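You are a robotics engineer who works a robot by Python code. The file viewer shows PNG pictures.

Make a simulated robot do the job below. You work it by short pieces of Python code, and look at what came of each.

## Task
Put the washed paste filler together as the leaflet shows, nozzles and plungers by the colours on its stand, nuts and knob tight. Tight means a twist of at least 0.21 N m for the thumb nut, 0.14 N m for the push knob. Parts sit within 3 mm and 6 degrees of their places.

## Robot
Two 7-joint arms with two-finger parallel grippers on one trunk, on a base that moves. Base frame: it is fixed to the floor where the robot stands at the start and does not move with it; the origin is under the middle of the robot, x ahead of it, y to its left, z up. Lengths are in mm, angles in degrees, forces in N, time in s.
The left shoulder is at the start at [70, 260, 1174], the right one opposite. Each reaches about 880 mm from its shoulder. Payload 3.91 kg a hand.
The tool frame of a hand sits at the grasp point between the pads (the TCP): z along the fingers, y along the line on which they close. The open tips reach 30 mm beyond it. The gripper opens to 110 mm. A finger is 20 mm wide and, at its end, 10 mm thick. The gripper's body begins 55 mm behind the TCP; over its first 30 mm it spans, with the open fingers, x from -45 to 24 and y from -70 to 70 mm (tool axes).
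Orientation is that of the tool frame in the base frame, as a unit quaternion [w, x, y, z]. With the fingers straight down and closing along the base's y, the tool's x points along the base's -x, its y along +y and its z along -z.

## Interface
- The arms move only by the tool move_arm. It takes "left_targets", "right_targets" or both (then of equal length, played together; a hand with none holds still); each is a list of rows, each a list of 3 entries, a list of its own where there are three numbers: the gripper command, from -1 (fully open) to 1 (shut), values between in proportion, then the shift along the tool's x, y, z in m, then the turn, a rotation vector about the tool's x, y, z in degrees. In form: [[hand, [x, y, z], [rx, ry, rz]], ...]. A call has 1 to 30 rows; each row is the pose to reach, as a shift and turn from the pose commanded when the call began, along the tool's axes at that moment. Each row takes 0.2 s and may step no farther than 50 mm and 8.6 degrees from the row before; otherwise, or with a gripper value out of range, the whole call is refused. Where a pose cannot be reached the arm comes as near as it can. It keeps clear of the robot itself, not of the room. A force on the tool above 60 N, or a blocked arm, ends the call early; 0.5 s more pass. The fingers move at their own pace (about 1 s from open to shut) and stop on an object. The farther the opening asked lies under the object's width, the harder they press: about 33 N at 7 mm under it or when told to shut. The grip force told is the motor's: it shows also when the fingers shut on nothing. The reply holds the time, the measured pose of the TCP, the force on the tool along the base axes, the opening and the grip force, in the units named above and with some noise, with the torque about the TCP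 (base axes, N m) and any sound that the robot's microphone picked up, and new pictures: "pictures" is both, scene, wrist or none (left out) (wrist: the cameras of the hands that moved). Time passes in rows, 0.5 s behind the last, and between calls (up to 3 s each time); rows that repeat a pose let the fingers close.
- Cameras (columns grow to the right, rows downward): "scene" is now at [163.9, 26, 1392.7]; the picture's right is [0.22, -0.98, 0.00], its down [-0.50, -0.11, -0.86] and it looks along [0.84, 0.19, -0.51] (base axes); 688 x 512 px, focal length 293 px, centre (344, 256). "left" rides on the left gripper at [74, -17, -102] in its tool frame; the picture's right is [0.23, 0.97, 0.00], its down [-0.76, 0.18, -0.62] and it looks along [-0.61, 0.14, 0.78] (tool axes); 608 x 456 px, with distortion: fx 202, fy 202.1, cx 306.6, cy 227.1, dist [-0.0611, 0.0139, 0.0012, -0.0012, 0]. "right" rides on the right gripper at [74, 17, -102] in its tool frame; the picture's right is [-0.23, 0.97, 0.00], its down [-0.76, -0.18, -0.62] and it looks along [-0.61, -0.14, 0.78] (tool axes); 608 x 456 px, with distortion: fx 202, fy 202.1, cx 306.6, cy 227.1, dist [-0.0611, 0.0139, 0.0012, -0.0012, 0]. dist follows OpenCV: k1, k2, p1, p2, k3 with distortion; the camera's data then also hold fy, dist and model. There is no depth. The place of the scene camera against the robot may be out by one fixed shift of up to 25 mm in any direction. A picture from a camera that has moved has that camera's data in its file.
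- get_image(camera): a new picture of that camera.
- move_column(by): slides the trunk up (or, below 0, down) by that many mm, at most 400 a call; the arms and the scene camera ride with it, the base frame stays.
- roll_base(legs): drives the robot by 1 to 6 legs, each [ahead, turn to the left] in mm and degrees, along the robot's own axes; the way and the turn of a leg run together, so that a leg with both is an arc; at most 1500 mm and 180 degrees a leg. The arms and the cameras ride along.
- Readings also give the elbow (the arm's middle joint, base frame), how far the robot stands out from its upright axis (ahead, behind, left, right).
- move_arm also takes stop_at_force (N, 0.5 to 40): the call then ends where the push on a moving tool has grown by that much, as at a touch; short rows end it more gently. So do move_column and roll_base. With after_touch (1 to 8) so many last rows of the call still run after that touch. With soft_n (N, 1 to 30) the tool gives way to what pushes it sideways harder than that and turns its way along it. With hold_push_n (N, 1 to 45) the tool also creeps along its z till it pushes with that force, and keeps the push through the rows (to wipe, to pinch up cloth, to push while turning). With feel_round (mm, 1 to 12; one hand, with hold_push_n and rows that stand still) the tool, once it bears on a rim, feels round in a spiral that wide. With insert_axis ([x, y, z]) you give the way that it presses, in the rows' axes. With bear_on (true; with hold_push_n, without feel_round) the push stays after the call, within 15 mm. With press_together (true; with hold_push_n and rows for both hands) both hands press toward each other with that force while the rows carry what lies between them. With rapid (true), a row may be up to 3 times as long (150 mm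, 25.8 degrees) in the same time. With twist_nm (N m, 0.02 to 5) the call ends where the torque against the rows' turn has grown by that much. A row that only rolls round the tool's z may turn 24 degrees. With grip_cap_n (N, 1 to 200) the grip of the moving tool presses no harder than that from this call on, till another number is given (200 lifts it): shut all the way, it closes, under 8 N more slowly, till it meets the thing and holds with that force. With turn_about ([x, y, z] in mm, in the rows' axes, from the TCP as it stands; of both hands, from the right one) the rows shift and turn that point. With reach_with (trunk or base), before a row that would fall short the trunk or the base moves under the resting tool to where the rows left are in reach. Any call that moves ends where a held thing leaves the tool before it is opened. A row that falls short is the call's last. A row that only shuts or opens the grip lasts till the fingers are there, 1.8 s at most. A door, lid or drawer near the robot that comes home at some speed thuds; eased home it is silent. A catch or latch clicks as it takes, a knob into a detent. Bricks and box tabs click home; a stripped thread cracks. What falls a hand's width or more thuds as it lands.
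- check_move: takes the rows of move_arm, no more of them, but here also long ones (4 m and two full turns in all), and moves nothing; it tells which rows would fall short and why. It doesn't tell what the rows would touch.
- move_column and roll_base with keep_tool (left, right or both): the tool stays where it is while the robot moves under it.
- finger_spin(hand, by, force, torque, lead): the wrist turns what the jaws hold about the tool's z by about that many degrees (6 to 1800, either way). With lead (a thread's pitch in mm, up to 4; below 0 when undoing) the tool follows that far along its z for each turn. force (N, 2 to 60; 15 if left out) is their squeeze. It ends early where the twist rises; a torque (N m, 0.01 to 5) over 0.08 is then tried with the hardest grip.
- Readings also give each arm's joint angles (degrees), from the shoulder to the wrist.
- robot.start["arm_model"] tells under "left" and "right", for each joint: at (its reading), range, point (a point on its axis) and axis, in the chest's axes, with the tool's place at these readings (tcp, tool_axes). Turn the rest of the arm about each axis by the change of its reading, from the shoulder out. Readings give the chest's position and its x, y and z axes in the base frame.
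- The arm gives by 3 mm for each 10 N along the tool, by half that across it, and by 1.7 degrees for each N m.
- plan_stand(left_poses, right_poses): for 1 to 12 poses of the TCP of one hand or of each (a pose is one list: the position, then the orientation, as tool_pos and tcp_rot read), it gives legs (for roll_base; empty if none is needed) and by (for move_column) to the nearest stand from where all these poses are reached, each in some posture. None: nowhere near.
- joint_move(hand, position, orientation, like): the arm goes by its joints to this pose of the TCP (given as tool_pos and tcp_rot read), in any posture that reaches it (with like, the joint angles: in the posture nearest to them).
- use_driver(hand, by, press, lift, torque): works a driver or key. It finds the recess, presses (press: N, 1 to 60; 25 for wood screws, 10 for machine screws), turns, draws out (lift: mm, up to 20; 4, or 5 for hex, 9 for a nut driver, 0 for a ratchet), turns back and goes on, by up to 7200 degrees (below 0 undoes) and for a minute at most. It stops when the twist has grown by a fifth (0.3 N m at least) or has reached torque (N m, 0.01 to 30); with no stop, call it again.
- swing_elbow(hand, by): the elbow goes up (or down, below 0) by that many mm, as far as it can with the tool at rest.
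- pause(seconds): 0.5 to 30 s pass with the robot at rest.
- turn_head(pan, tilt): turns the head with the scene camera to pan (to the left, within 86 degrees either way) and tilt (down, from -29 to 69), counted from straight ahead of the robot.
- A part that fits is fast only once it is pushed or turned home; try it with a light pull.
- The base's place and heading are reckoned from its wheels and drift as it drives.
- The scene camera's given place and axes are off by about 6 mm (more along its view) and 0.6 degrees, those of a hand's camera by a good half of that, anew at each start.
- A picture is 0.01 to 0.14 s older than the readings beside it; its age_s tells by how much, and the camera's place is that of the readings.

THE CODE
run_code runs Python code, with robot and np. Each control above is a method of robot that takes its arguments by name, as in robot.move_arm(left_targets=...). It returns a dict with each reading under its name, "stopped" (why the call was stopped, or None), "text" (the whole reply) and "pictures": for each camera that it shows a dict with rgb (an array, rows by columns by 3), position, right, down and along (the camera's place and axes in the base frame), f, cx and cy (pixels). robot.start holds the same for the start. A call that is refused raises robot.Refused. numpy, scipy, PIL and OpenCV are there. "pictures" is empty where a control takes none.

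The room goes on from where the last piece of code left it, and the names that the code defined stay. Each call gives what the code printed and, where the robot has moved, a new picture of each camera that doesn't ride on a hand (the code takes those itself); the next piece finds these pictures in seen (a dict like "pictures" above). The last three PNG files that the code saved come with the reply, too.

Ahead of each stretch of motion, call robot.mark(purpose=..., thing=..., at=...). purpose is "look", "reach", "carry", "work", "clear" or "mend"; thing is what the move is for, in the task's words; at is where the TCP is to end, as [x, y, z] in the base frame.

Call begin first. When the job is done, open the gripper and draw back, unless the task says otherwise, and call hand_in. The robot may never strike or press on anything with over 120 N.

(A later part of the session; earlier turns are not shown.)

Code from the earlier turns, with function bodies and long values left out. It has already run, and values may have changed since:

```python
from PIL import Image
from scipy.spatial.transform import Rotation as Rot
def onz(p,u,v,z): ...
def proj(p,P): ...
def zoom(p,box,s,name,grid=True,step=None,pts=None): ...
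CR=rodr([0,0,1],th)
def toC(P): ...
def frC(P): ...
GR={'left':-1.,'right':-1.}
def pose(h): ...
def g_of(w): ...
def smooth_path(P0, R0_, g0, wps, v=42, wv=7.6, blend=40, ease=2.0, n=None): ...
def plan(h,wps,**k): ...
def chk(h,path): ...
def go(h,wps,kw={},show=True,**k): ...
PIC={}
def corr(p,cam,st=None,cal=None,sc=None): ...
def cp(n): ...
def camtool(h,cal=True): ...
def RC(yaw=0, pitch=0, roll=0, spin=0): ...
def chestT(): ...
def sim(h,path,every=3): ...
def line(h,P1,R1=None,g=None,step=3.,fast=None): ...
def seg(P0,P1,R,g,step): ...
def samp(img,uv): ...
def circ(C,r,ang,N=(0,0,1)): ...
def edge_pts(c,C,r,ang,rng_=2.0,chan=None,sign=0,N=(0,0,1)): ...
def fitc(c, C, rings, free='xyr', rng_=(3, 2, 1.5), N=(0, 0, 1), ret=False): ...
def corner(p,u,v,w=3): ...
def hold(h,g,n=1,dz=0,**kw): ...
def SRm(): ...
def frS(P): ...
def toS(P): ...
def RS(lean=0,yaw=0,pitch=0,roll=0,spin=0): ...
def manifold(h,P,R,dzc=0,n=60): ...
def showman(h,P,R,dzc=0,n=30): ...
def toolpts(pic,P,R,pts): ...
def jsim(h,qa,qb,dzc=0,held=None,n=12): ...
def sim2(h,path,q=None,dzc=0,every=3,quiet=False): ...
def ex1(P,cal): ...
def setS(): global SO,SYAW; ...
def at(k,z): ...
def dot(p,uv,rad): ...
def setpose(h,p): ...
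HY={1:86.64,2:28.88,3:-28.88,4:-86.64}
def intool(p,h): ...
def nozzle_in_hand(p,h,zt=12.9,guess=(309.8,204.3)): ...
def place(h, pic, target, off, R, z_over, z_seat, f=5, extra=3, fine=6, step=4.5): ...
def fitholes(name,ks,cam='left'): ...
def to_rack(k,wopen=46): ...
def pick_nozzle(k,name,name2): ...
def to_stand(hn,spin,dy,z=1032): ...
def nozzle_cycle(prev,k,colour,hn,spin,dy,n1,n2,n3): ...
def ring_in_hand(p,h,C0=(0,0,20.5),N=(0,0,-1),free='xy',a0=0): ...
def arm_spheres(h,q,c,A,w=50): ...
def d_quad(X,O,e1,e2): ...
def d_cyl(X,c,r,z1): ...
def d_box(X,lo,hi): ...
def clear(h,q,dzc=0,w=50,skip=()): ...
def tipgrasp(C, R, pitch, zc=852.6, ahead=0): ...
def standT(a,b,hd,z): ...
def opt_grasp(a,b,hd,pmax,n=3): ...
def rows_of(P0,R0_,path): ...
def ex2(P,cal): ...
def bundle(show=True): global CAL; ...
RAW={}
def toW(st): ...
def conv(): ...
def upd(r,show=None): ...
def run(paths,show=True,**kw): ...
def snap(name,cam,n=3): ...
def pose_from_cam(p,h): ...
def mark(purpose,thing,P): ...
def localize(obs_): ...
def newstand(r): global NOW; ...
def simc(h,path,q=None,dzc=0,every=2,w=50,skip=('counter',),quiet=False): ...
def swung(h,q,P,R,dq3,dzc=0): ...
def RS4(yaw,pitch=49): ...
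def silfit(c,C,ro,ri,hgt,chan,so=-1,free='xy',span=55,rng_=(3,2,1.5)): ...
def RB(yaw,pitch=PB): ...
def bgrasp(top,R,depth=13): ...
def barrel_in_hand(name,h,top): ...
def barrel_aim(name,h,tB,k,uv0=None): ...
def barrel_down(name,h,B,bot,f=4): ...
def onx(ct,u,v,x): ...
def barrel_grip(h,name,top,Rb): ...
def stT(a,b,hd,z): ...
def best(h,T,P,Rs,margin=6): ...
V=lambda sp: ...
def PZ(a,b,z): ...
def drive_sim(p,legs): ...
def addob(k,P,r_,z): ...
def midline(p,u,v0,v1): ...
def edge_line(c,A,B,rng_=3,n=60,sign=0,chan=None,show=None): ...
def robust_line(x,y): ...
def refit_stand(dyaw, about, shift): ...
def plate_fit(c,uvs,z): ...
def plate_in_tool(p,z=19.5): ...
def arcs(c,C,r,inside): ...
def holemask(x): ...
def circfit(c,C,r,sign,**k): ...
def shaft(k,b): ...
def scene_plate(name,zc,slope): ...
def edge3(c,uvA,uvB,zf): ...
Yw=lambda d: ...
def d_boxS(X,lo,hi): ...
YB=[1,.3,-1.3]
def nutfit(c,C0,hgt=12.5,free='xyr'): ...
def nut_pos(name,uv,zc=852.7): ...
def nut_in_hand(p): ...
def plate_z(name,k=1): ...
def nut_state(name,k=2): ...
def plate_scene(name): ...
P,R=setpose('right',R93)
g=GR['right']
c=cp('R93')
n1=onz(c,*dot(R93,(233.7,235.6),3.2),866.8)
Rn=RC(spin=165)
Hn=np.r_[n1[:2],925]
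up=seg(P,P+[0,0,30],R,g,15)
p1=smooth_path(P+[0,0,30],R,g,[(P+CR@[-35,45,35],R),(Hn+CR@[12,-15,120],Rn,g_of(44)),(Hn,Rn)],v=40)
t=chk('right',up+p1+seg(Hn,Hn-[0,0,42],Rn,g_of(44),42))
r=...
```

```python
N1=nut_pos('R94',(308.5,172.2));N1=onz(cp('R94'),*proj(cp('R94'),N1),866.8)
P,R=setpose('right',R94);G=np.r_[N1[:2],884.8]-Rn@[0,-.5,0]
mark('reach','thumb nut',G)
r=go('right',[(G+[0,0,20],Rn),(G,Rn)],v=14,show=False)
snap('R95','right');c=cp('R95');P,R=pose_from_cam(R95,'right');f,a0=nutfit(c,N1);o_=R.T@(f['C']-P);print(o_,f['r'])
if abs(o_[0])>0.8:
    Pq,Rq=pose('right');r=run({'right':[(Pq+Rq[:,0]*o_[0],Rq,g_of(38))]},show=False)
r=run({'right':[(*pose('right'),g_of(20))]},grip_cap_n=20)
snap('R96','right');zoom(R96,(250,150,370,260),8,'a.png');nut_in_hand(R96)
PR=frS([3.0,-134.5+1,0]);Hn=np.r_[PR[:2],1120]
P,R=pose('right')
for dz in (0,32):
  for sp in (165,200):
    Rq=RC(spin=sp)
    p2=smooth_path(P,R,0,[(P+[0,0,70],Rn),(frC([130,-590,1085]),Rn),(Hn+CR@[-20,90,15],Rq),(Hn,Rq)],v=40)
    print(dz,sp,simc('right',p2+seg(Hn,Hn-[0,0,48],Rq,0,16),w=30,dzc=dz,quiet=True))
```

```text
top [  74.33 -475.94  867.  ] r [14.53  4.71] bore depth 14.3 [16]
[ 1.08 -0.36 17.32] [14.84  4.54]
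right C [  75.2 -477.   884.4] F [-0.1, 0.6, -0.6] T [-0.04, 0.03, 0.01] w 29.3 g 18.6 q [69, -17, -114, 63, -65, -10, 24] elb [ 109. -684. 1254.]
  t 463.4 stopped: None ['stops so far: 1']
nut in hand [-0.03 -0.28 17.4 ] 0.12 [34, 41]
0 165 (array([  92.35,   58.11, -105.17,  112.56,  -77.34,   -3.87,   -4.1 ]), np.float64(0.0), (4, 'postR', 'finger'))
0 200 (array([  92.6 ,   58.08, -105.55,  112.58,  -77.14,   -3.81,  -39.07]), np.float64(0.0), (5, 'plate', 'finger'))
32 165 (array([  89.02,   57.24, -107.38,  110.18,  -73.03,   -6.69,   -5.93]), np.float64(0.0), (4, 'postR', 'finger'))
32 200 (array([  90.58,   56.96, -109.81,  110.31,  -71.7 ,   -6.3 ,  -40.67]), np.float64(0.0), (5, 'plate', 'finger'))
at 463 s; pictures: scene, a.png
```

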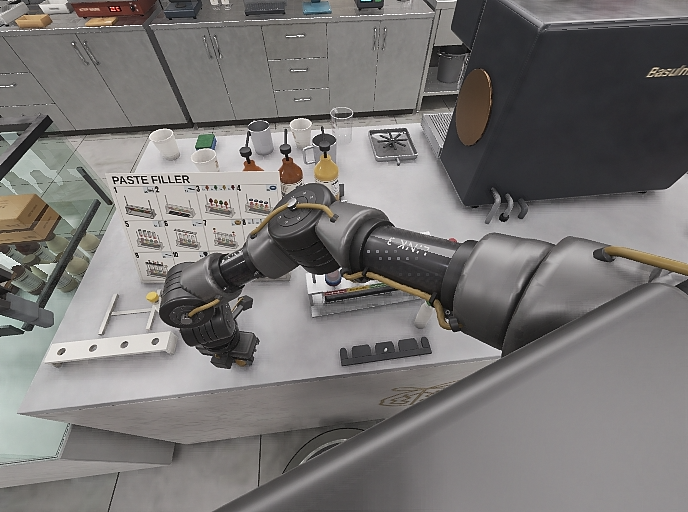

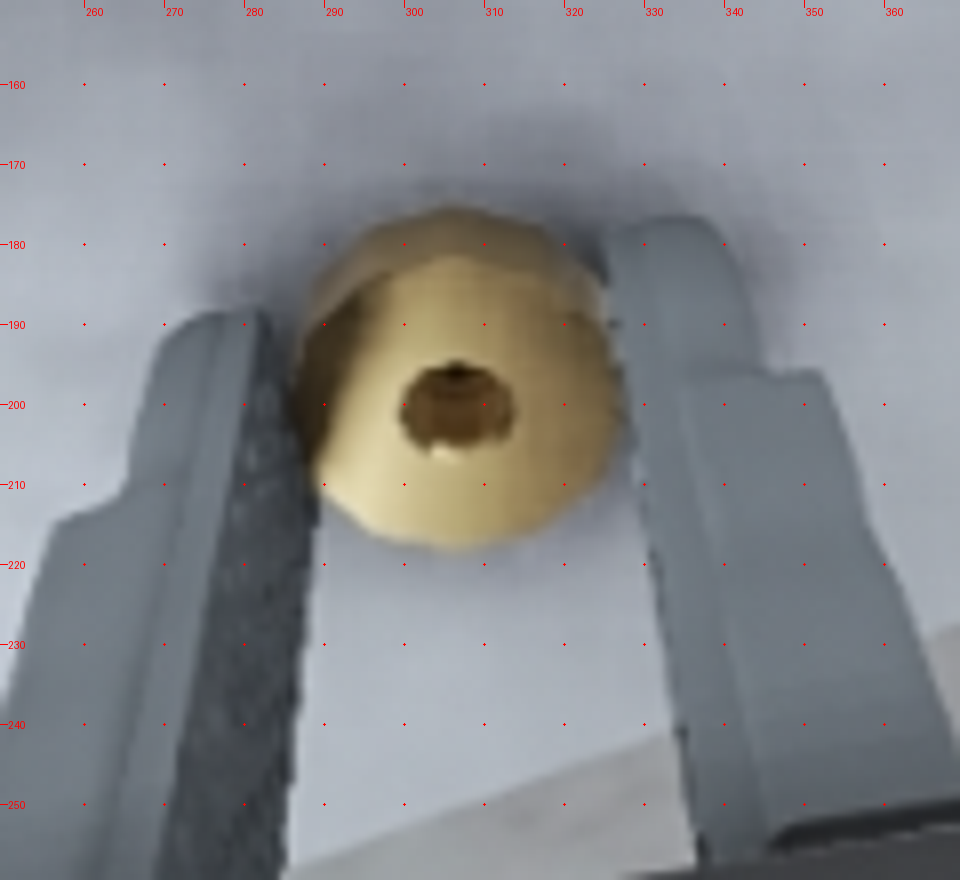

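```python
mark('carry','thumb nut',np.r_[PR[:2],1078])
up_=RAW['trunk travel left (down, up)'][1];print(up_)
r=upd(robot.move_column(by=min(32,up_-2)),'right')
P,R=pose('right')
p2=plan('right',[(P+[0,0,40],Rn),(frC([125,-590,1085]),Rn),(Hn+CR@[-25,90,15],Rn),(Hn,Rn)],v=42)
t=chk('right',p2+seg(Hn,Hn-[0,0,48],Rn,GR['right'],48));print(t,simc('right',p2,w=30,quiet=True))
if t.startswith('every'):
    r=run({'right':p2});snap('R97','right');zoom(R97,(220,120,370,240),7,'a.png')
```

```text
41.0
right C [  76.2 -477.   918.1] F [0.5, 0.9, -0.1] T [0.03, -0.01, 0.01] w 29.3 g 19.2 q [69, -17, -114, 63, -66, -10, 24] elb [ 111. -683. 1285.]
  t 464.5 stopped: None ['stops so far: 1']
every row is in reach (array([  94.93,   58.52, -104.78,  113.59,  -79.24,   -1.88,   -3.39]), np.float64(0.0), (39, 'postR', 'finger'))
right C [ 238.3 -932.1 1121.8] F [0.7, -0.1, -1.2] T [-0.01, 0.0, -0.01] w 29.3 g 19.5 q [105, 56, -121, 115, -70, 0, -1] elb [  147. -1133.  1467.]
  t 468.2 stopped: None ['stops so far: 1']
at 468 s; pictures: scene, a.png
```

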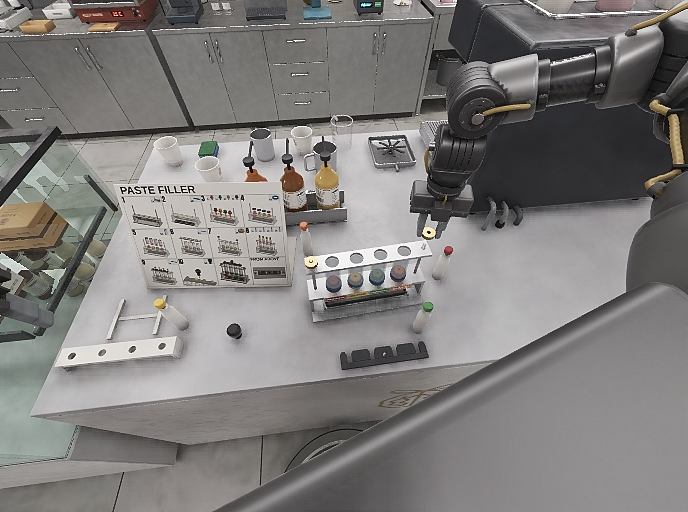

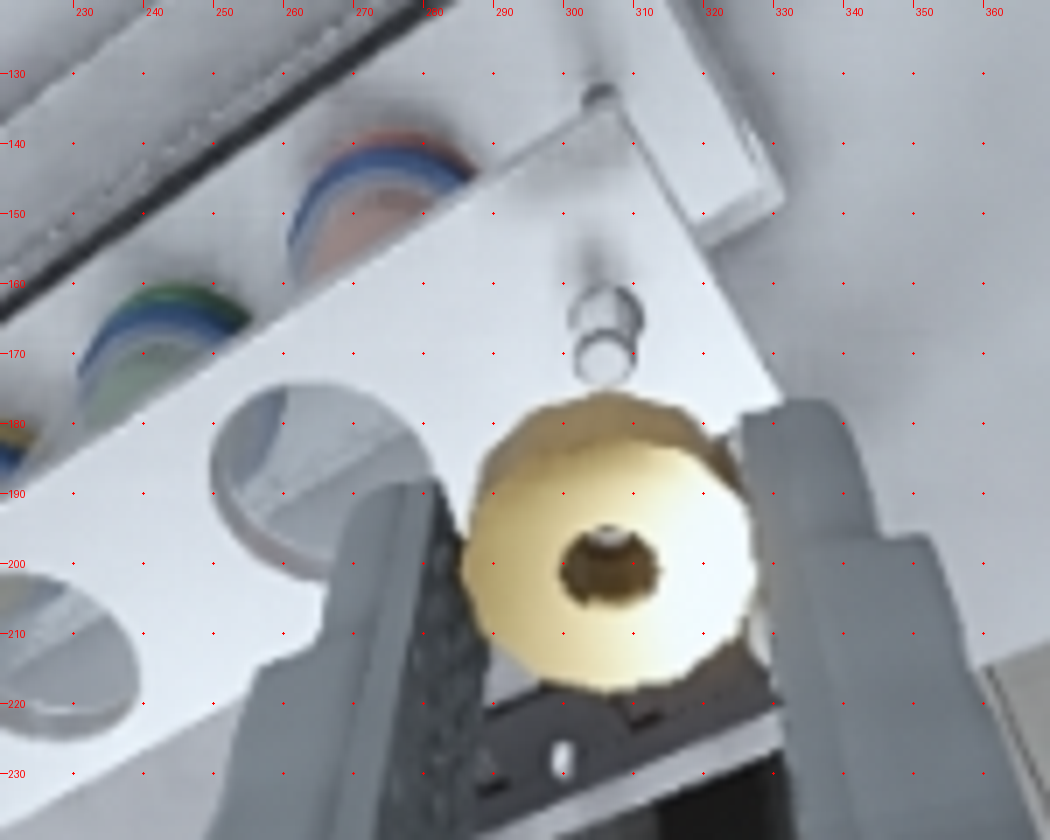

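```python
c=cp('R97');P,R=pose_from_cam(R97,'right');nT=nut_in_hand(R97)['C']
d=np.array(c['position'])-PR;a0=np.degrees(np.arctan2(d[1],d[0]))
h4f=fitc(c,frS([3,-85,1042]),[dict(r=16.22,chan=[1,1,1],sign=1,ang=np.arange(-150,60,4.)+a0)],free='xyz',rng_=(4,2.5,1.5));print('hole4',toS(h4f['C']),h4f['mad'],h4f['n'])
pf=fitc(c,onz(c,305.8,171.2,1058.2),[dict(r=2.95,chan=[1,1,1],sign=-1)],free='xy',rng_=(1.5,1.2));print('post',toS(pf['C']),pf['mad'],pf['n'])
hf=fitc(c,np.r_[pf['C'][:2],1042.2],[dict(r=4.5,chan=[1,1,1],sign=1,ang=np.arange(-100,101,6.)+a0)],free='xy',rng_=(1.5,1.2));print('small hole',toS(hf['C']),hf['mad'],hf['n'])
nw=P+R@np.r_[nT[:2],31.5];print('nut bore foot',toS(nw),'tilt',np.degrees(Rot.from_matrix(Rn.T@R).as_rotvec()))
tgt=0.7*pf['C']+0.3*hf['C']
if np.linalg.norm((tgt-nw)[:2])<4:
    P,R=setpose('right',R97);A=P+np.r_[(tgt-nw)[:2],0];g=GR['right'];z0=1058.2+31.5
    pl=seg(P,np.r_[A[:2],z0+14],R,g,4.5)+seg(np.r_[A[:2],z0+14],np.r_[A[:2],z0+3],R,g,3.7)+seg(np.r_[A[:2],z0+3],np.r_[A[:2],z0-15],R,g,1.5)
    r=run({'right':pl},stop_at_force=4)
    snap('R98','right');P,R=pose_from_cam(R98,'right');print(toS(P),z0);nut_in_hand(R98);zoom(R98,(250,140,370,240),8,'a.png')
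```

```text
nut in hand [-0.3  -0.34 17.4 ] 0.11 [20, 38]
hole4 [   1.44  -86.51 1040.06] 0.06522030144802035 [42]
post [   2.08 -135.02 1058.2 ] 0.34888802442081035 [80]
small hole [   2.58 -135.27 1042.2 ] 0.12126007120956607 [34]
nut bore foot [   0.17 -133.96 1088.68] tilt [-0.19  0.28  0.32]
right C [ 239.3 -933.5 1079.9] F [0.4, 0.2, -2.6] T [0.02, -0.02, 0.01] w 29.3 g 18.4 q [99, 55, -122, 112, -66, -4, -3] elb [  152. -1129.  1444.]
  t 472.4 stopped: stopped in row 18 (right hand): the force on the tool changed by as much as was asked; the commanded pose now lies on the row's line, as far along as  ['stops so far: 1']
[   3.02 -133.54 1079.01] 1089.7
nut in hand [ 0.54 -0.23 17.4 ] 0.1 [20, 41]
at 472 s; pictures: scene, a.png
```

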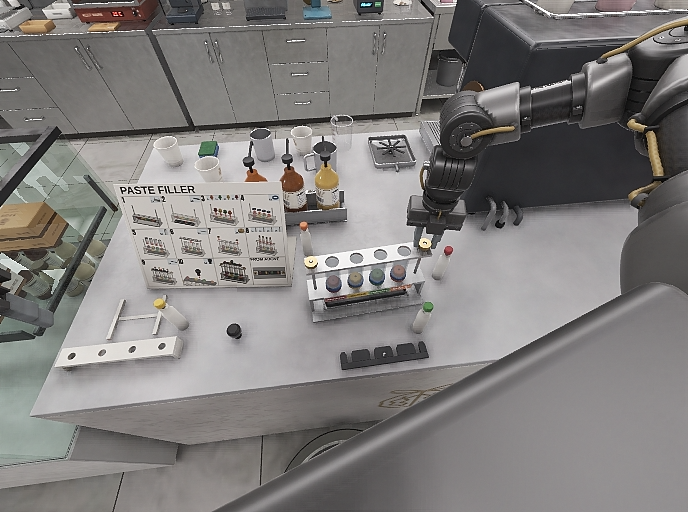

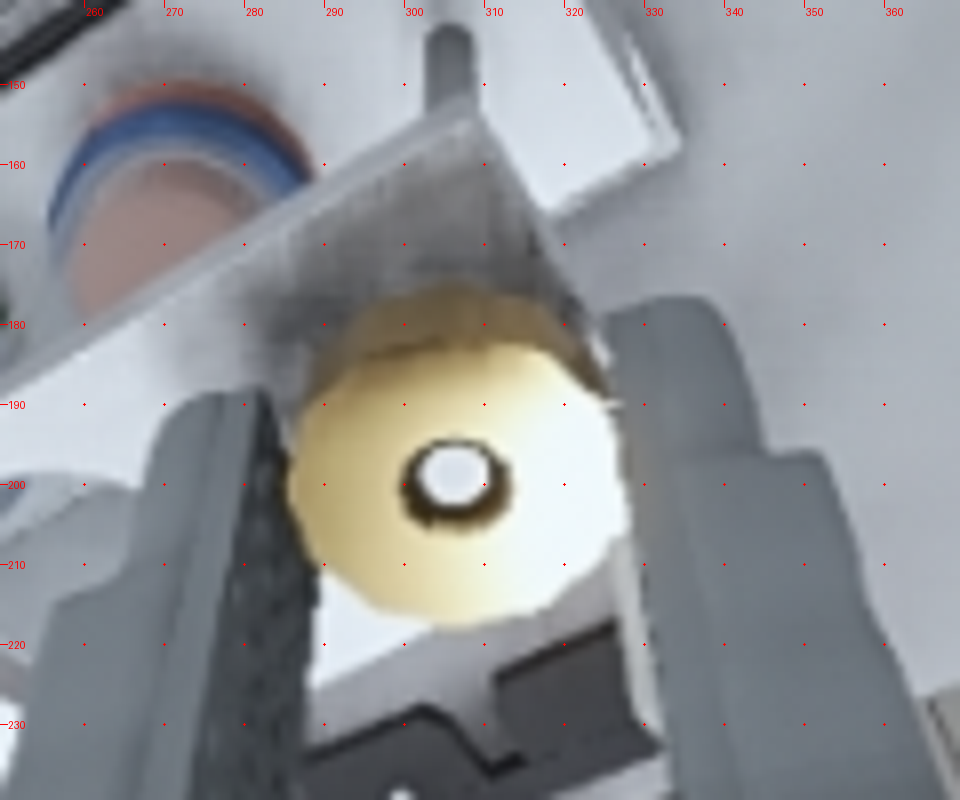

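```python
mark('work','thumb nut',pose('right')[0]-[0,0,5.5])
r=robot.finger_spin(hand='right',by=1800,force=15,lead=1.25,torque=0.30);r=upd(r,'right');print(r['stopped'])
GR['right']=g_of(r['right_gripper_width'])
snap('R99','right');zoom(R99,(150,40,470,280),3.4,'a.png');print(nut_state('R99',3)[1])
snap('S33','scene',6);zoom(S33,(290,215,450,300),7,'b.png')
```

```text
right C [ 239.2 -934.9 1074.7] F [-0.5, -0.9, 0.2] T [0.05, 0.02, -0.02] w 45.4 g 0.0 q [77, 58, -89, 109, -84, -9, 152] elb [  139. -1140.  1372.]
  t 532.2 stopped: None ['stops so far: 1', 'fingers rolled: 1060.0', 'strokes: 7']
None
R99 nut top in tool [ 0.14 -0.22 16.68] 0.13 world [   2.1 -135.9 1058.1] plate [   3.   -30.7 1041.8] 0.08 [90] TCP 1074.8
16.245019576614823
at 532 s; pictures: scene, a.png, b.png
```

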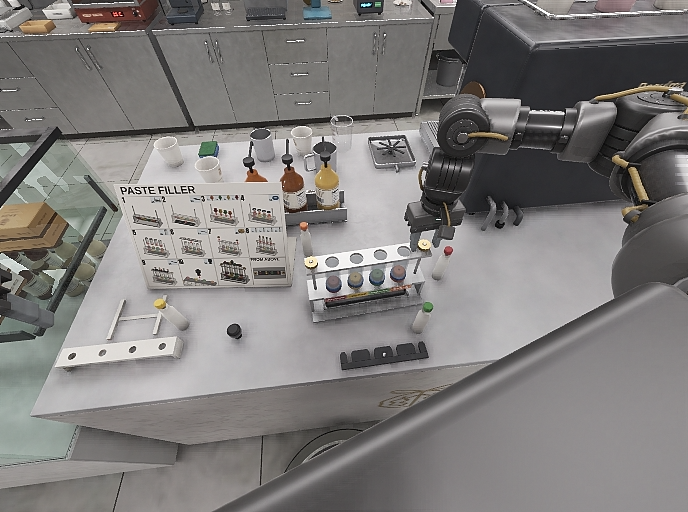

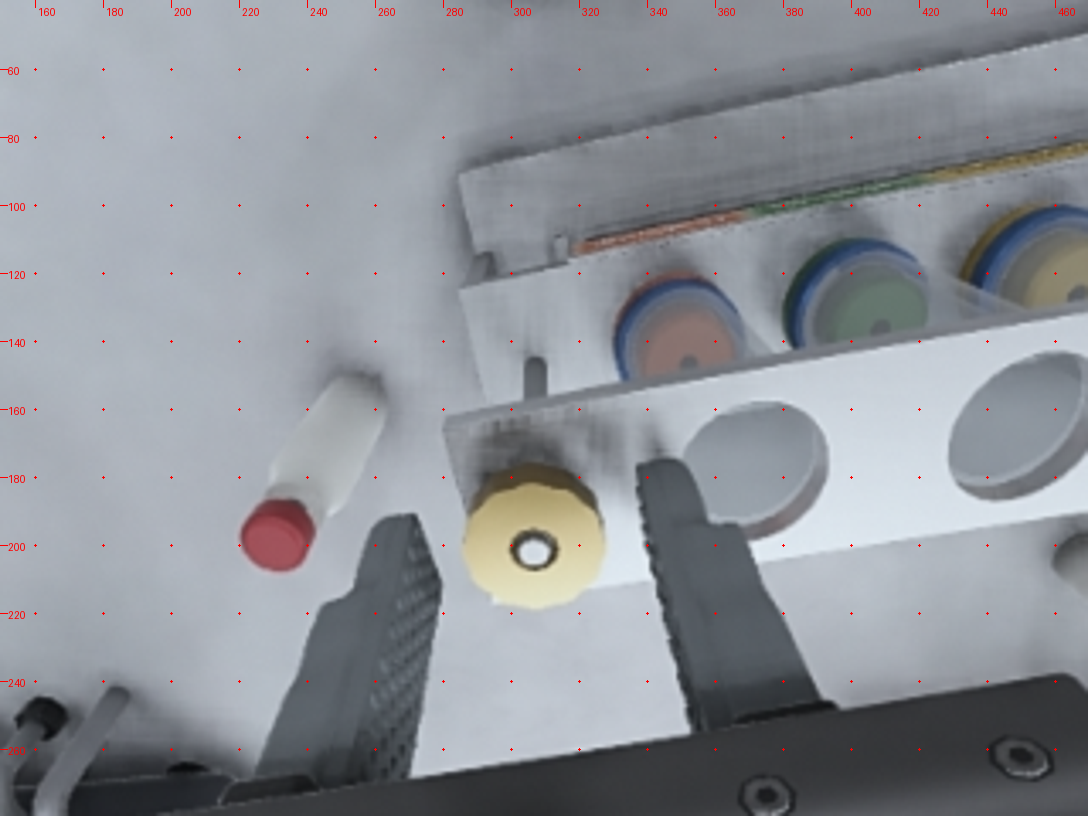

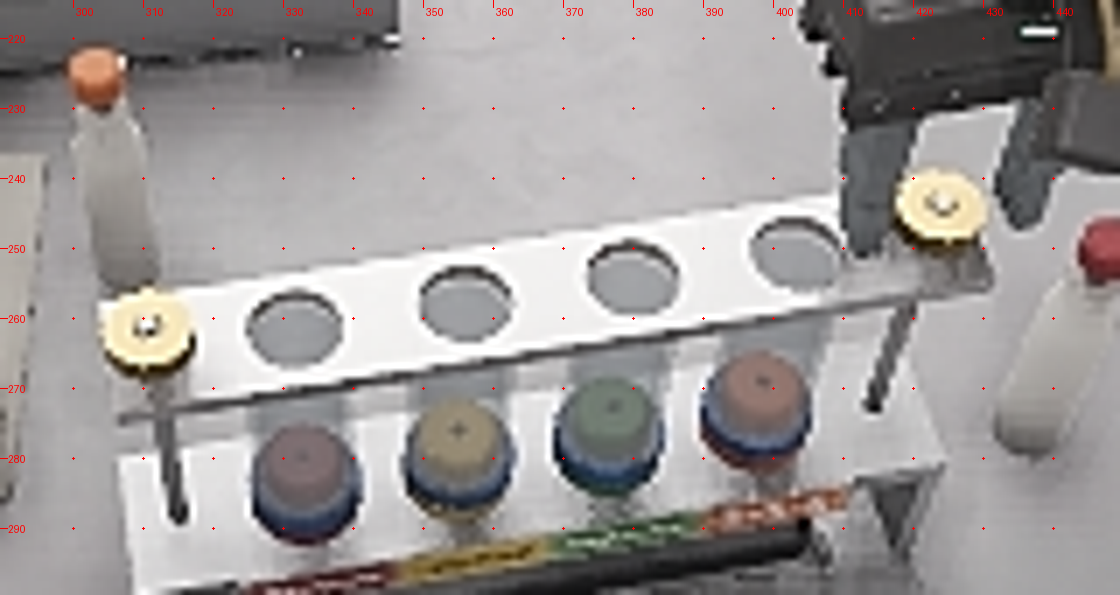

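```python
print([k for k in r if k not in ('text',)][-12:]);P,R=pose_from_cam(R99,'right');print((CR.T@R).round(3),(CR.T@pose('right')[1]).round(3))
r=robot.finger_spin(hand='right',by=900,force=15,lead=1.25,torque=0.30);r=upd(r,'right');print(r['stopped'])
GR['right']=g_of(r['right_gripper_width'])
snap('R100','right');zoom(R100,(150,40,470,280),3.4,'a.png');print(nut_state('R100',3)[1])
snap('S34','scene',6);zoom(S34,(290,215,450,300),7,'b.png')
```

```text
['right_joint angles', 'right_elbow', 'trunk travel left (down, up)', 'robot x, y, heading', 'stands out', 'chest position', 'chest axes', 'head pan, tilt', 'stops so far', 'fingers rolled', 'strokes', 'pictures']
[[-1.   -0.08 -0.01]
 [-0.08  1.   -0.01]
 [ 0.01 -0.01 -1.  ]] [[-1.   -0.09 -0.01]
 [-0.09  1.   -0.01]
 [ 0.01 -0.01 -1.  ]]
right C [ 240.4 -934.5 1071.7] F [0.3, 1.2, -0.8] T [0.0, 0.0, -0.01] w 46.0 g 0.0 q [75, 58, -86, 109, -84, -10, -16] elb [  139. -1139.  1369.]
  t 578.4 stopped: the twist at the wrist rose to the torque asked for ['stops so far: 1', 'fingers rolled: 427.0', 'strokes: 5']
the twist at the wrist rose to the torque asked for
R100 nut top in tool [-0.09 -0.4  16.54] 0.09 world [   2.6 -135.4 1057.5] plate [   3.   -30.6 1043.7] 0.07 [90] TCP 1074.0
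13.775693902663988
at 578 s; pictures: scene, a.png, b.png
```

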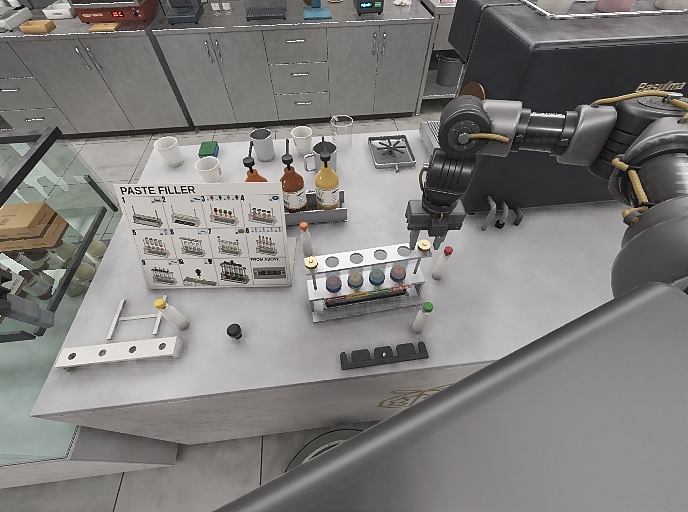

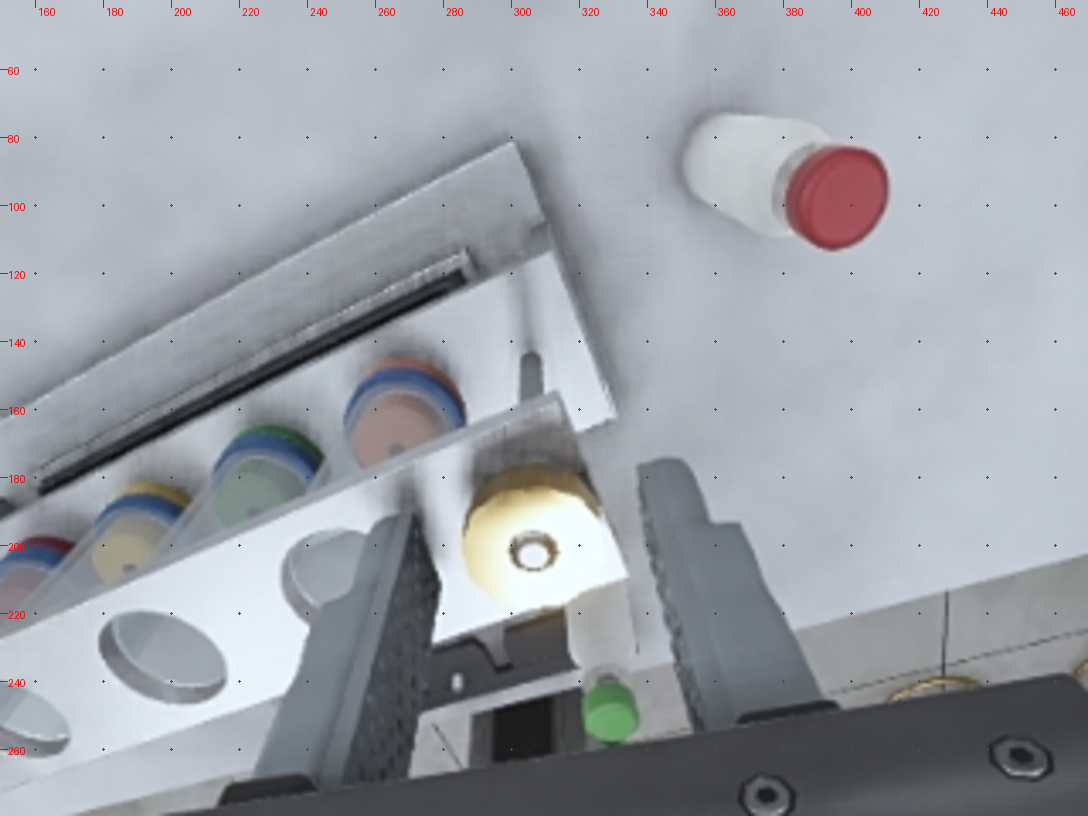

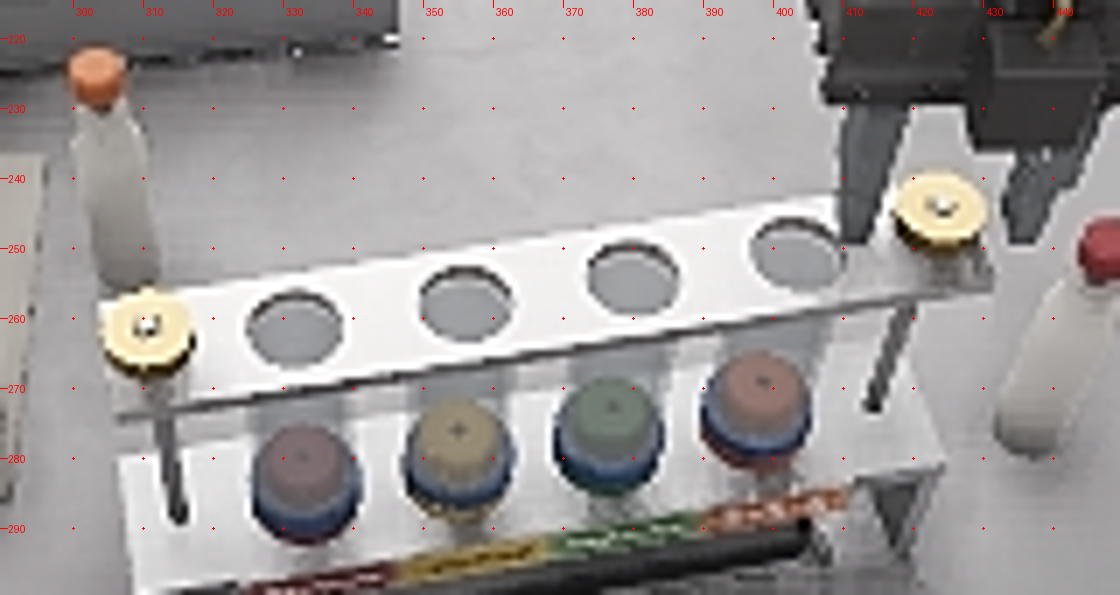

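```python
P,R=setpose('right',R100);g=g_of(44)
Rn=RC(spin=170);Hn=frS([3,135.5,1108])
up=seg(P,P+[0,0,24],R,GR['right'],12)
p1=smooth_path(P+[0,0,24],R,GR['right'],[(frS([3,-90,1112]),Rn,g),(frS([3,90,1114]),Rn),(Hn,Rn)],v=42)
t=chk('right',up+p1+seg(Hn,Hn-[0,0,34],Rn,g,34));print(t)
if t.startswith('every'):
    mark('clear','thumb nut',P+[0,0,24]);r=run({'right':up},show=False)
    mark('reach','thumb nut',Hn-[0,0,34]);r=run({'right':p1})
    snap('R101','right');c=cp('R101');P,R=pose_from_cam(R101,'right')
    h2f=fitc(c,frS([2,30,1042]),[dict(r=16.22,chan=[1,1,1],sign=1)],free='xyz',rng_=(4,2.5,1.5));print(toS(h2f['C']),h2f['mad'])
    f,a0=nutfit(c,np.r_[Hn[:2],h2f['C'][2]+14.3]);print(toS(f['C']),f['r'],f['mad'],f['n'],toS(P))
    zoom(R101,(250,120,400,240),7,'a.png',pts=f['out'])
```

```text
every row is in reach
right C [ 224.3 -664.1 1108.9] F [0.7, 1.3, 0.8] T [0.02, 0.01, -0.01] w 44.3 g 0.1 q [96, 17, -111, 98, -70, 3, 18] elb [ 214. -882. 1454.]
  t 581.5 stopped: None ['stops so far: 1']
[   2.66   30.95 1042.56] 0.07572572146819781
[   2.5   135.62 1056.86] [14.1   5.47] 0.11945679365499332 [67, 46] [   4.1   136.32 1109.05]
at 581 s; pictures: scene, a.png
```

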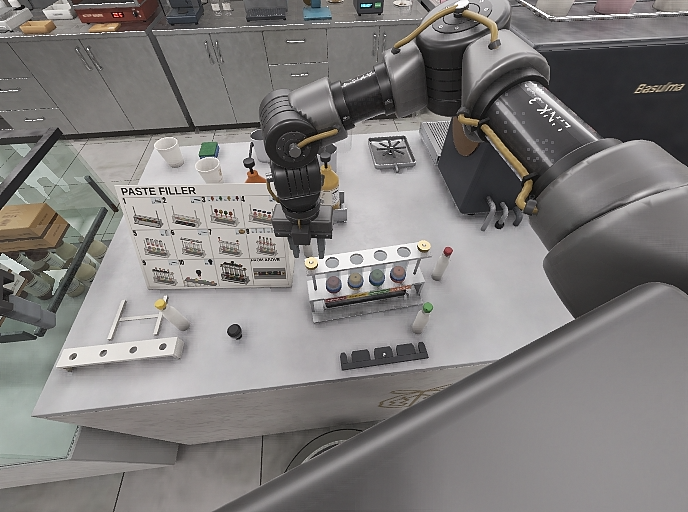

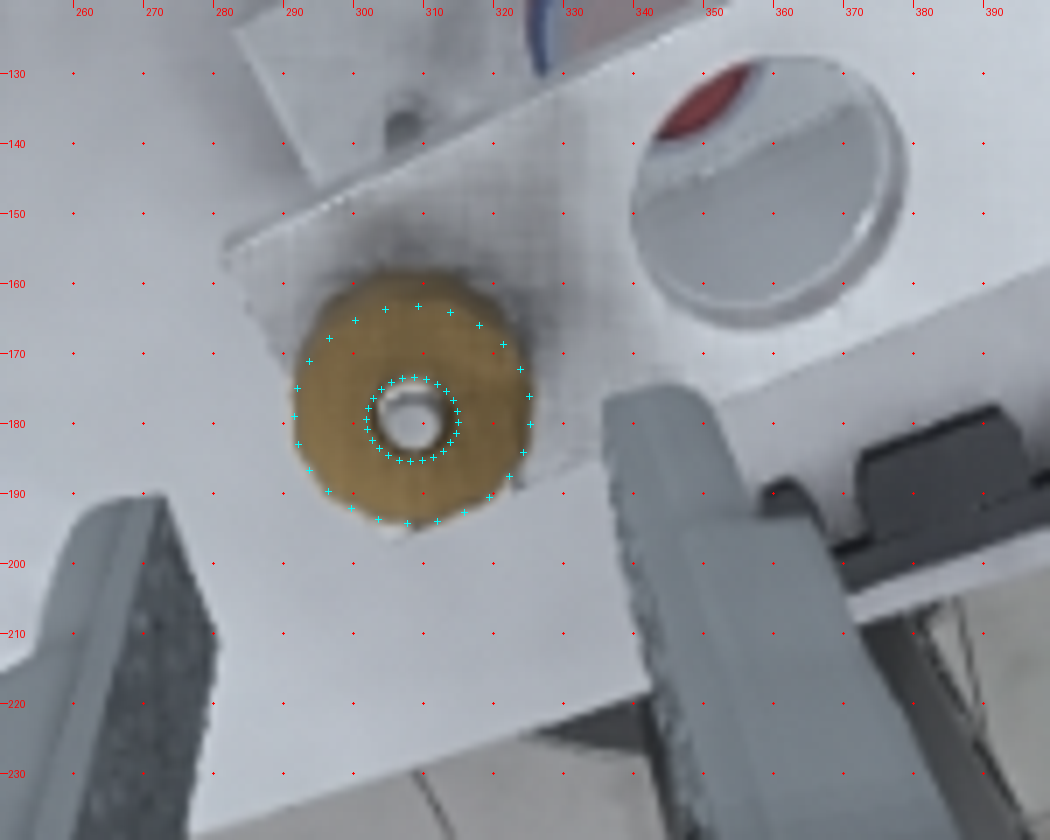

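```python
P,R=setpose('right',R101);G=np.r_[f['C'][:2],f['C'][2]+17.5]-Rn@[0,-.3,0]
r=go('right',[(G+[0,0,16],Rn),(G,Rn)],v=14)
snap('R102','right');print(nut_state('R102',2))
mark('work','thumb nut',G)
r=robot.finger_spin(hand='right',by=360,force=15,lead=1.25,torque=0.30);r=upd(r,'right');print(r['stopped'])
GR['right']=g_of(r['right_gripper_width'])
snap('R103','right');zoom(R103,(150,40,470,280),3.4,'a.png');print(nut_state('R103',2)[1])
snap('S35','scene',6);zoom(S35,(290,215,450,300),7,'b.png')
```

```text
right C [ 224.3 -665.1 1074.9] F [0.0, 0.0, 0.2] T [0.0, -0.04, 0.02] w 44.3 g 0.0 q [94, 16, -114, 97, -67, 1, 18] elb [ 216. -882. 1433.]
  t 582.7 stopped: None ['stops so far: 1']
R102 nut top in tool [ 0.43 -0.48 18.09] 0.2 world [   3.7  135.1 1056.1] plate [   3.4   30.5 1042.2] 0.08 [90] TCP 1074.1
(array([ 0.43, -0.48, 18.09]), np.float64(13.882382605371731))
right C [ 225.2 -664.5 1074.1] F [0.3, -0.8, -0.5] T [-0.03, -0.01, -0.03] w 44.1 g 0.0 q [89, 18, -106, 96, -74, -2, -19] elb [ 219. -890. 1407.]
  t 620.2 stopped: the twist at the wrist rose to the torque asked for ['stops so far: 1', 'fingers rolled: 321.0', 'strokes: 5']
the twist at the wrist rose to the torque asked for
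R103 nut top in tool [ 0.17 -0.04 17.17] 0.15 world [   3.1  136.4 1058.2] plate [   1.7   31.3 1043.1] 0.08 [90] TCP 1075.3
15.032666933996552
at 620 s; pictures: scene, a.png, b.png
```

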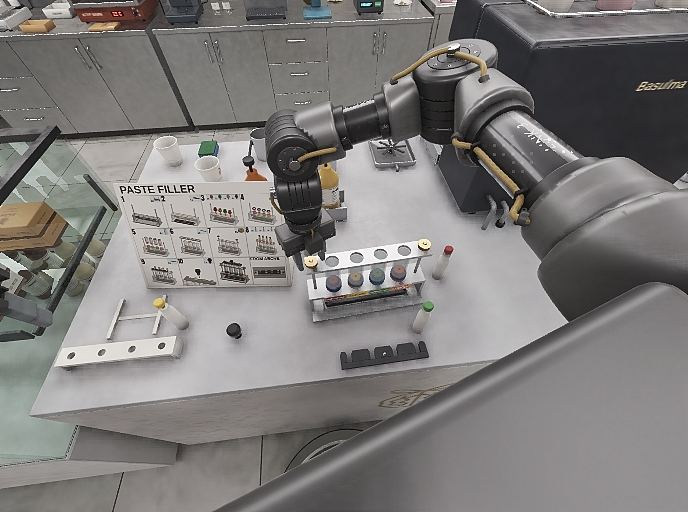

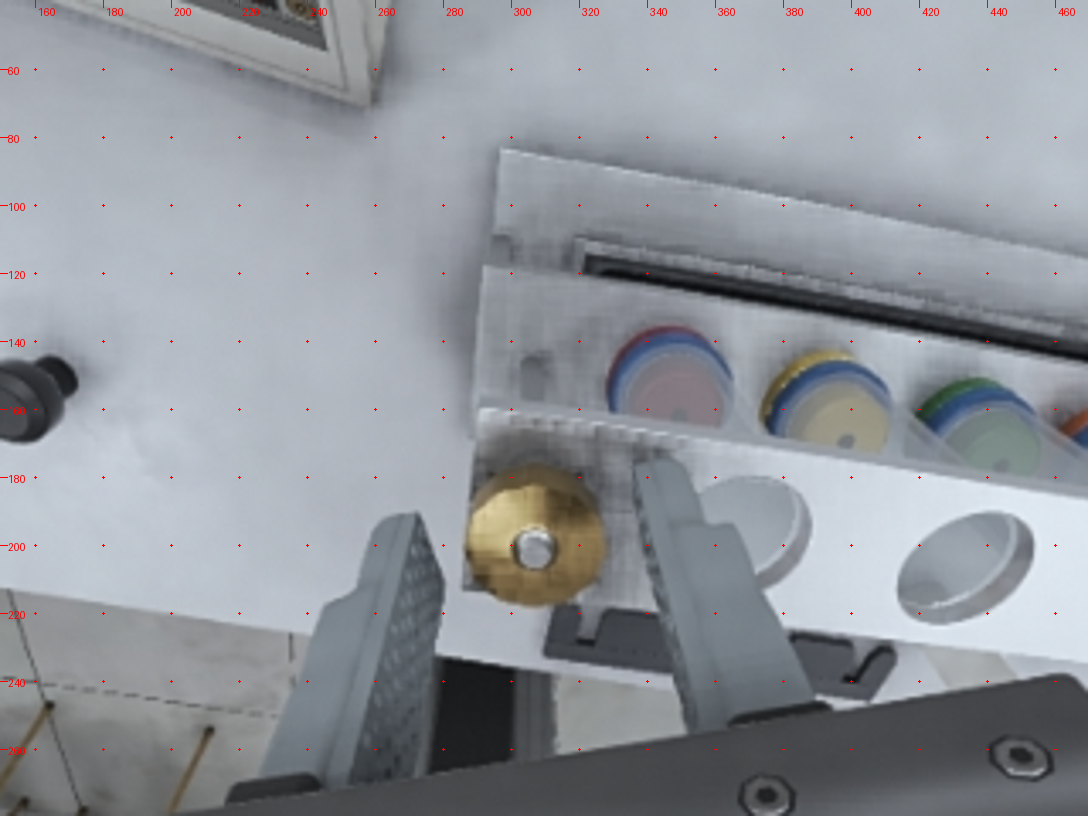

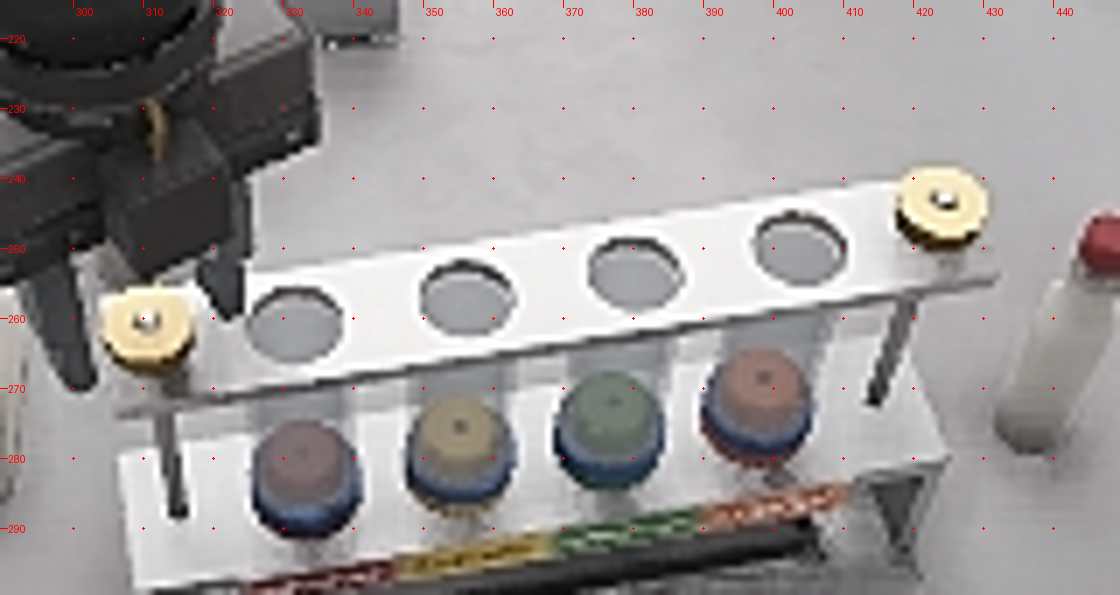

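```python
ims=[zoom(p,(292,186,322,216),13,None,grid=False) for p in (R91,R92,R102,R103,R99,R100)]
W_=Image.new('RGB',(1170,780));[W_.paste(im,(390*(k%3),390*(k//3))) for k,im in enumerate(ims)];W_.save('a.png')
for n in ('R89','R90','R91','R92','R93','R102','R103','R98','R99','R100'):
    p=PIC[n][0];ct=intool(p,'right')
    f2=fitc(ct,[0,-.4,16.5],[dict(r=14.6,chan=YB,sign=-1,ang=np.arange(90,271,3.))],free='xy',N=(0,0,-1),rng_=(3,2,1.5))
    pf=fitc(ct,f2['C']+[0,0,-1 if n not in('R89','R98') else 4],[dict(r=2.95,chan=[0,0,1],sign=-1)],free='xy',N=(0,0,-1),rng_=(2,1.5,1.2))
    # height of the post top over the nut top from the parallax along x
    o=np.array(ct['position']);d=pf['C']-o;zz=o[2]+d[2]*(f2['C'][0]-o[0])/d[0]
    print(n,f2['C'].round(2),round(f2['mad'],2),'post sticks out',round(f2['C'][2]-zz,2),round(pf['mad'],2),pf['n'])
```

```text
R89 [ 0.29 -0.55 16.5 ] 0.14 post sticks out -2.53 0.07 [90]
R90 [-1.   -0.21 16.5 ] 0.15 post sticks out -0.68 0.09 [90]
R91 [-1.18 -0.61 16.5 ] 0.13 post sticks out 0.14 0.11 [90]
R92 [ 0.11 -0.28 16.5 ] 0.19 post sticks out 3.07 0.08 [90]
R93 [-0.19  0.11 16.5 ] 0.14 post sticks out 1.84 0.17 [90]
R102 [ 1.64 -0.25 16.5 ] 0.17 post sticks out 3.15 0.14 [90]
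R103 [ 0.67 -0.01 16.5 ] 0.17 post sticks out 2.88 0.14 [76]
R98 [ 0.7   0.22 16.5 ] 0.17 post sticks out -2.28 0.05 [90]
R99 [ 0.27 -0.2  16.5 ] 0.16 post sticks out 0.91 0.06 [90]
R100 [-0.29 -0.2  16.5 ] 0.09 post sticks out 1.07 0.13 [90]
at 620 s; pictures: a.png
```

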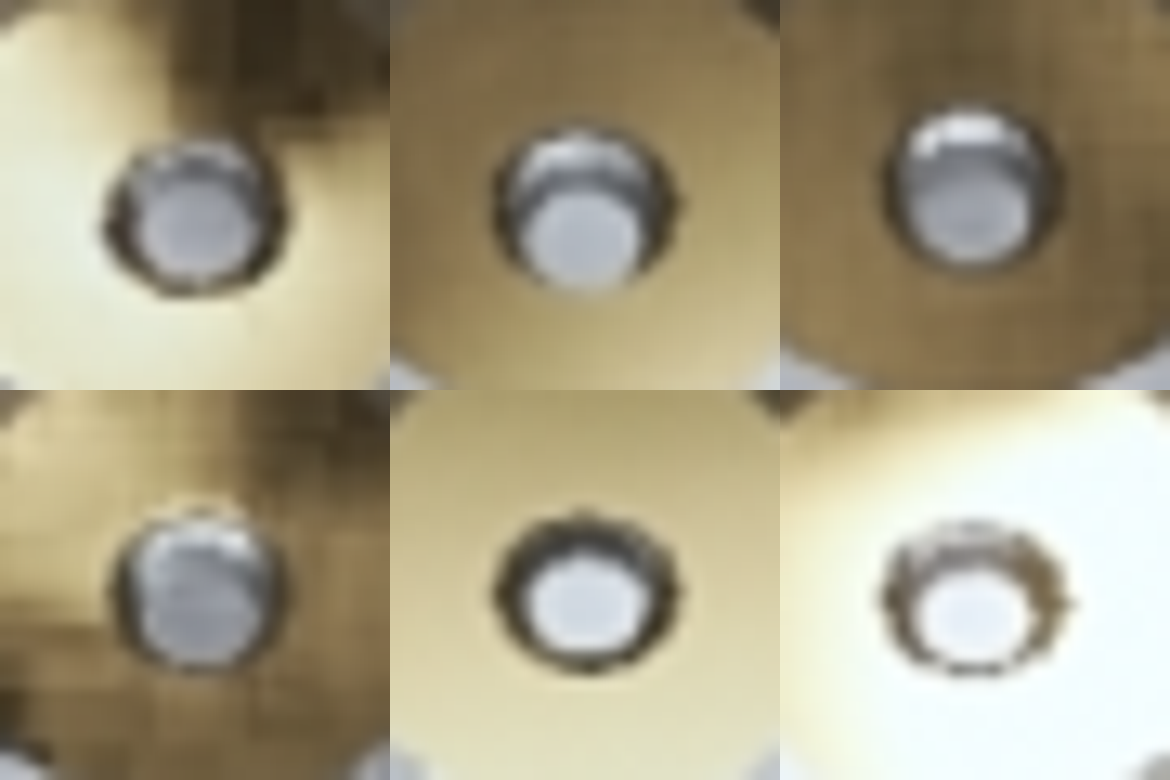

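```python
P,R=setpose('right',R103);g=g_of(44)
Rn=RC(spin=185);Hn=frS([2.5,-135,1108])
up=seg(P,P+[0,0,24],R,GR['right'],12)
p1=smooth_path(P+[0,0,24],R,GR['right'],[(frS([3,90,1112]),Rn,g),(frS([3,-90,1114]),Rn),(Hn,Rn)],v=42)
t=chk('right',up+p1+seg(Hn,Hn-[0,0,34],Rn,g,34));print(t)
if t.startswith('every'):
    mark('clear','thumb nut',P+[0,0,24]);r=run({'right':up},show=False)
    mark('reach','thumb nut',Hn-[0,0,34]);r=run({'right':p1})
    snap('R104','right');c=cp('R104');P,R=pose_from_cam(R104,'right')
    h2f=fitc(c,frS([2,-29,1042]),[dict(r=16.22,chan=[1,1,1],sign=1)],free='xyz',rng_=(4,2.5,1.5));print(toS(h2f['C']),h2f['mad'])
    f,a0=nutfit(c,np.r_[Hn[:2],h2f['C'][2]+14.3]);print(toS(f['C']),f['r'],f['mad'],f['n'],toS(P))
    zoom(R104,(220,120,370,240),7,'a.png',pts=f['out'])
```

```text
every row is in reach
right C [ 239.3 -935.  1108. ] F [0.2, -1.0, 0.4] T [0.03, 0.02, -0.02] w 44.1 g 0.1 q [104, 56, -121, 114, -69, -1, -22] elb [  146. -1137.  1456.]
  t 623.5 stopped: None ['stops so far: 1']
[   3.71  -29.15 1044.42] 0.06208073456797074
[   3.43 -133.77 1058.72] [14.38  4.91] 0.08300138719572295 [32, 60] [   2.96 -134.57 1108.68]
at 623 s; pictures: scene, a.png
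```

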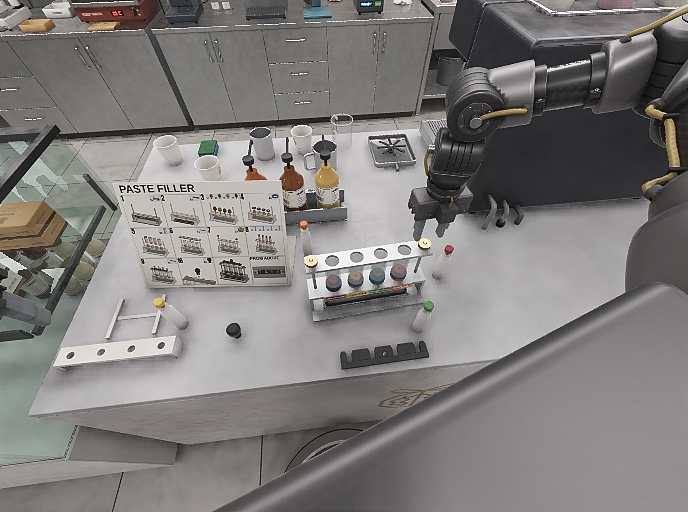

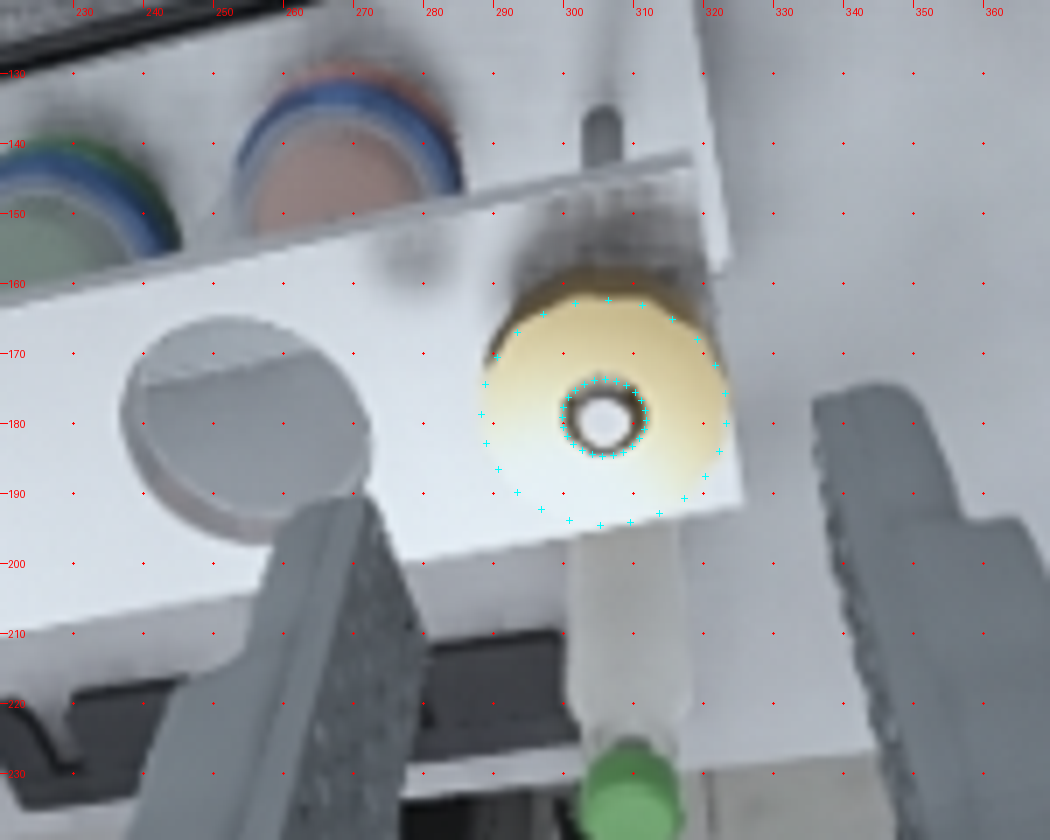

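```python
f,a0=nutfit(c,np.r_[f['C'][:2],1057.6]);print(toS(f['C']))
P,R=setpose('right',R104);G=np.r_[f['C'][:2],1075.3]-Rn@[0,-.3,0]
r=go('right',[(G+[0,0,16],Rn),(G,Rn)],v=14)
snap('R105','right');print(nut_state('R105',3))
mark('work','thumb nut',G)
r=robot.finger_spin(hand='right',by=360,force=15,lead=1.25,torque=0.30);r=upd(r,'right');print(r['stopped'])
GR['right']=g_of(r['right_gripper_width'])
snap('R106','right');zoom(R106,(150,40,470,280),3.4,'a.png');print(nut_state('R106',3)[1])
snap('S36','scene',6);zoom(S36,(290,215,450,300),7,'b.png')
```

```text
[   2.89 -133.65 1057.6 ]
right C [ 240.9 -932.2 1074.2] F [0.5, 0.6, 0.2] T [0.01, 0.01, 0.03] w 44.1 g 0.1 q [99, 55, -121, 112, -66, -4, -24] elb [  152. -1130.  1439.]
  t 624.8 stopped: None ['stops so far: 1']
R105 nut top in tool [ 0.8   0.38 16.31] 0.1 world [   2.5 -134.3 1058.4] plate [   2.2  -29.5 1043.7] 0.06 [90] TCP 1074.7
(array([ 0.8 ,  0.38, 16.31]), np.float64(14.645735585690318))
right C [ 239.5 -934.7 1073. ] F [-1.0, -0.1, 0.1] T [0.0, 0.0, 0.01] w 44.5 g 0.1 q [79, 58, -90, 110, -83, -9, -21] elb [  139. -1141.  1375.]
  t 662.5 stopped: None ['stops so far: 1', 'fingers rolled: 360.0', 'strokes: 5']
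None
R106 nut top in tool [ 0.52  0.04 14.49] 0.12 world [   3.3 -134.7 1059.8] plate [   2.7  -29.3 1043.8] 0.07 [90] TCP 1074.3
16.03345196209216
at 663 s; pictures: scene, a.png, b.png
```

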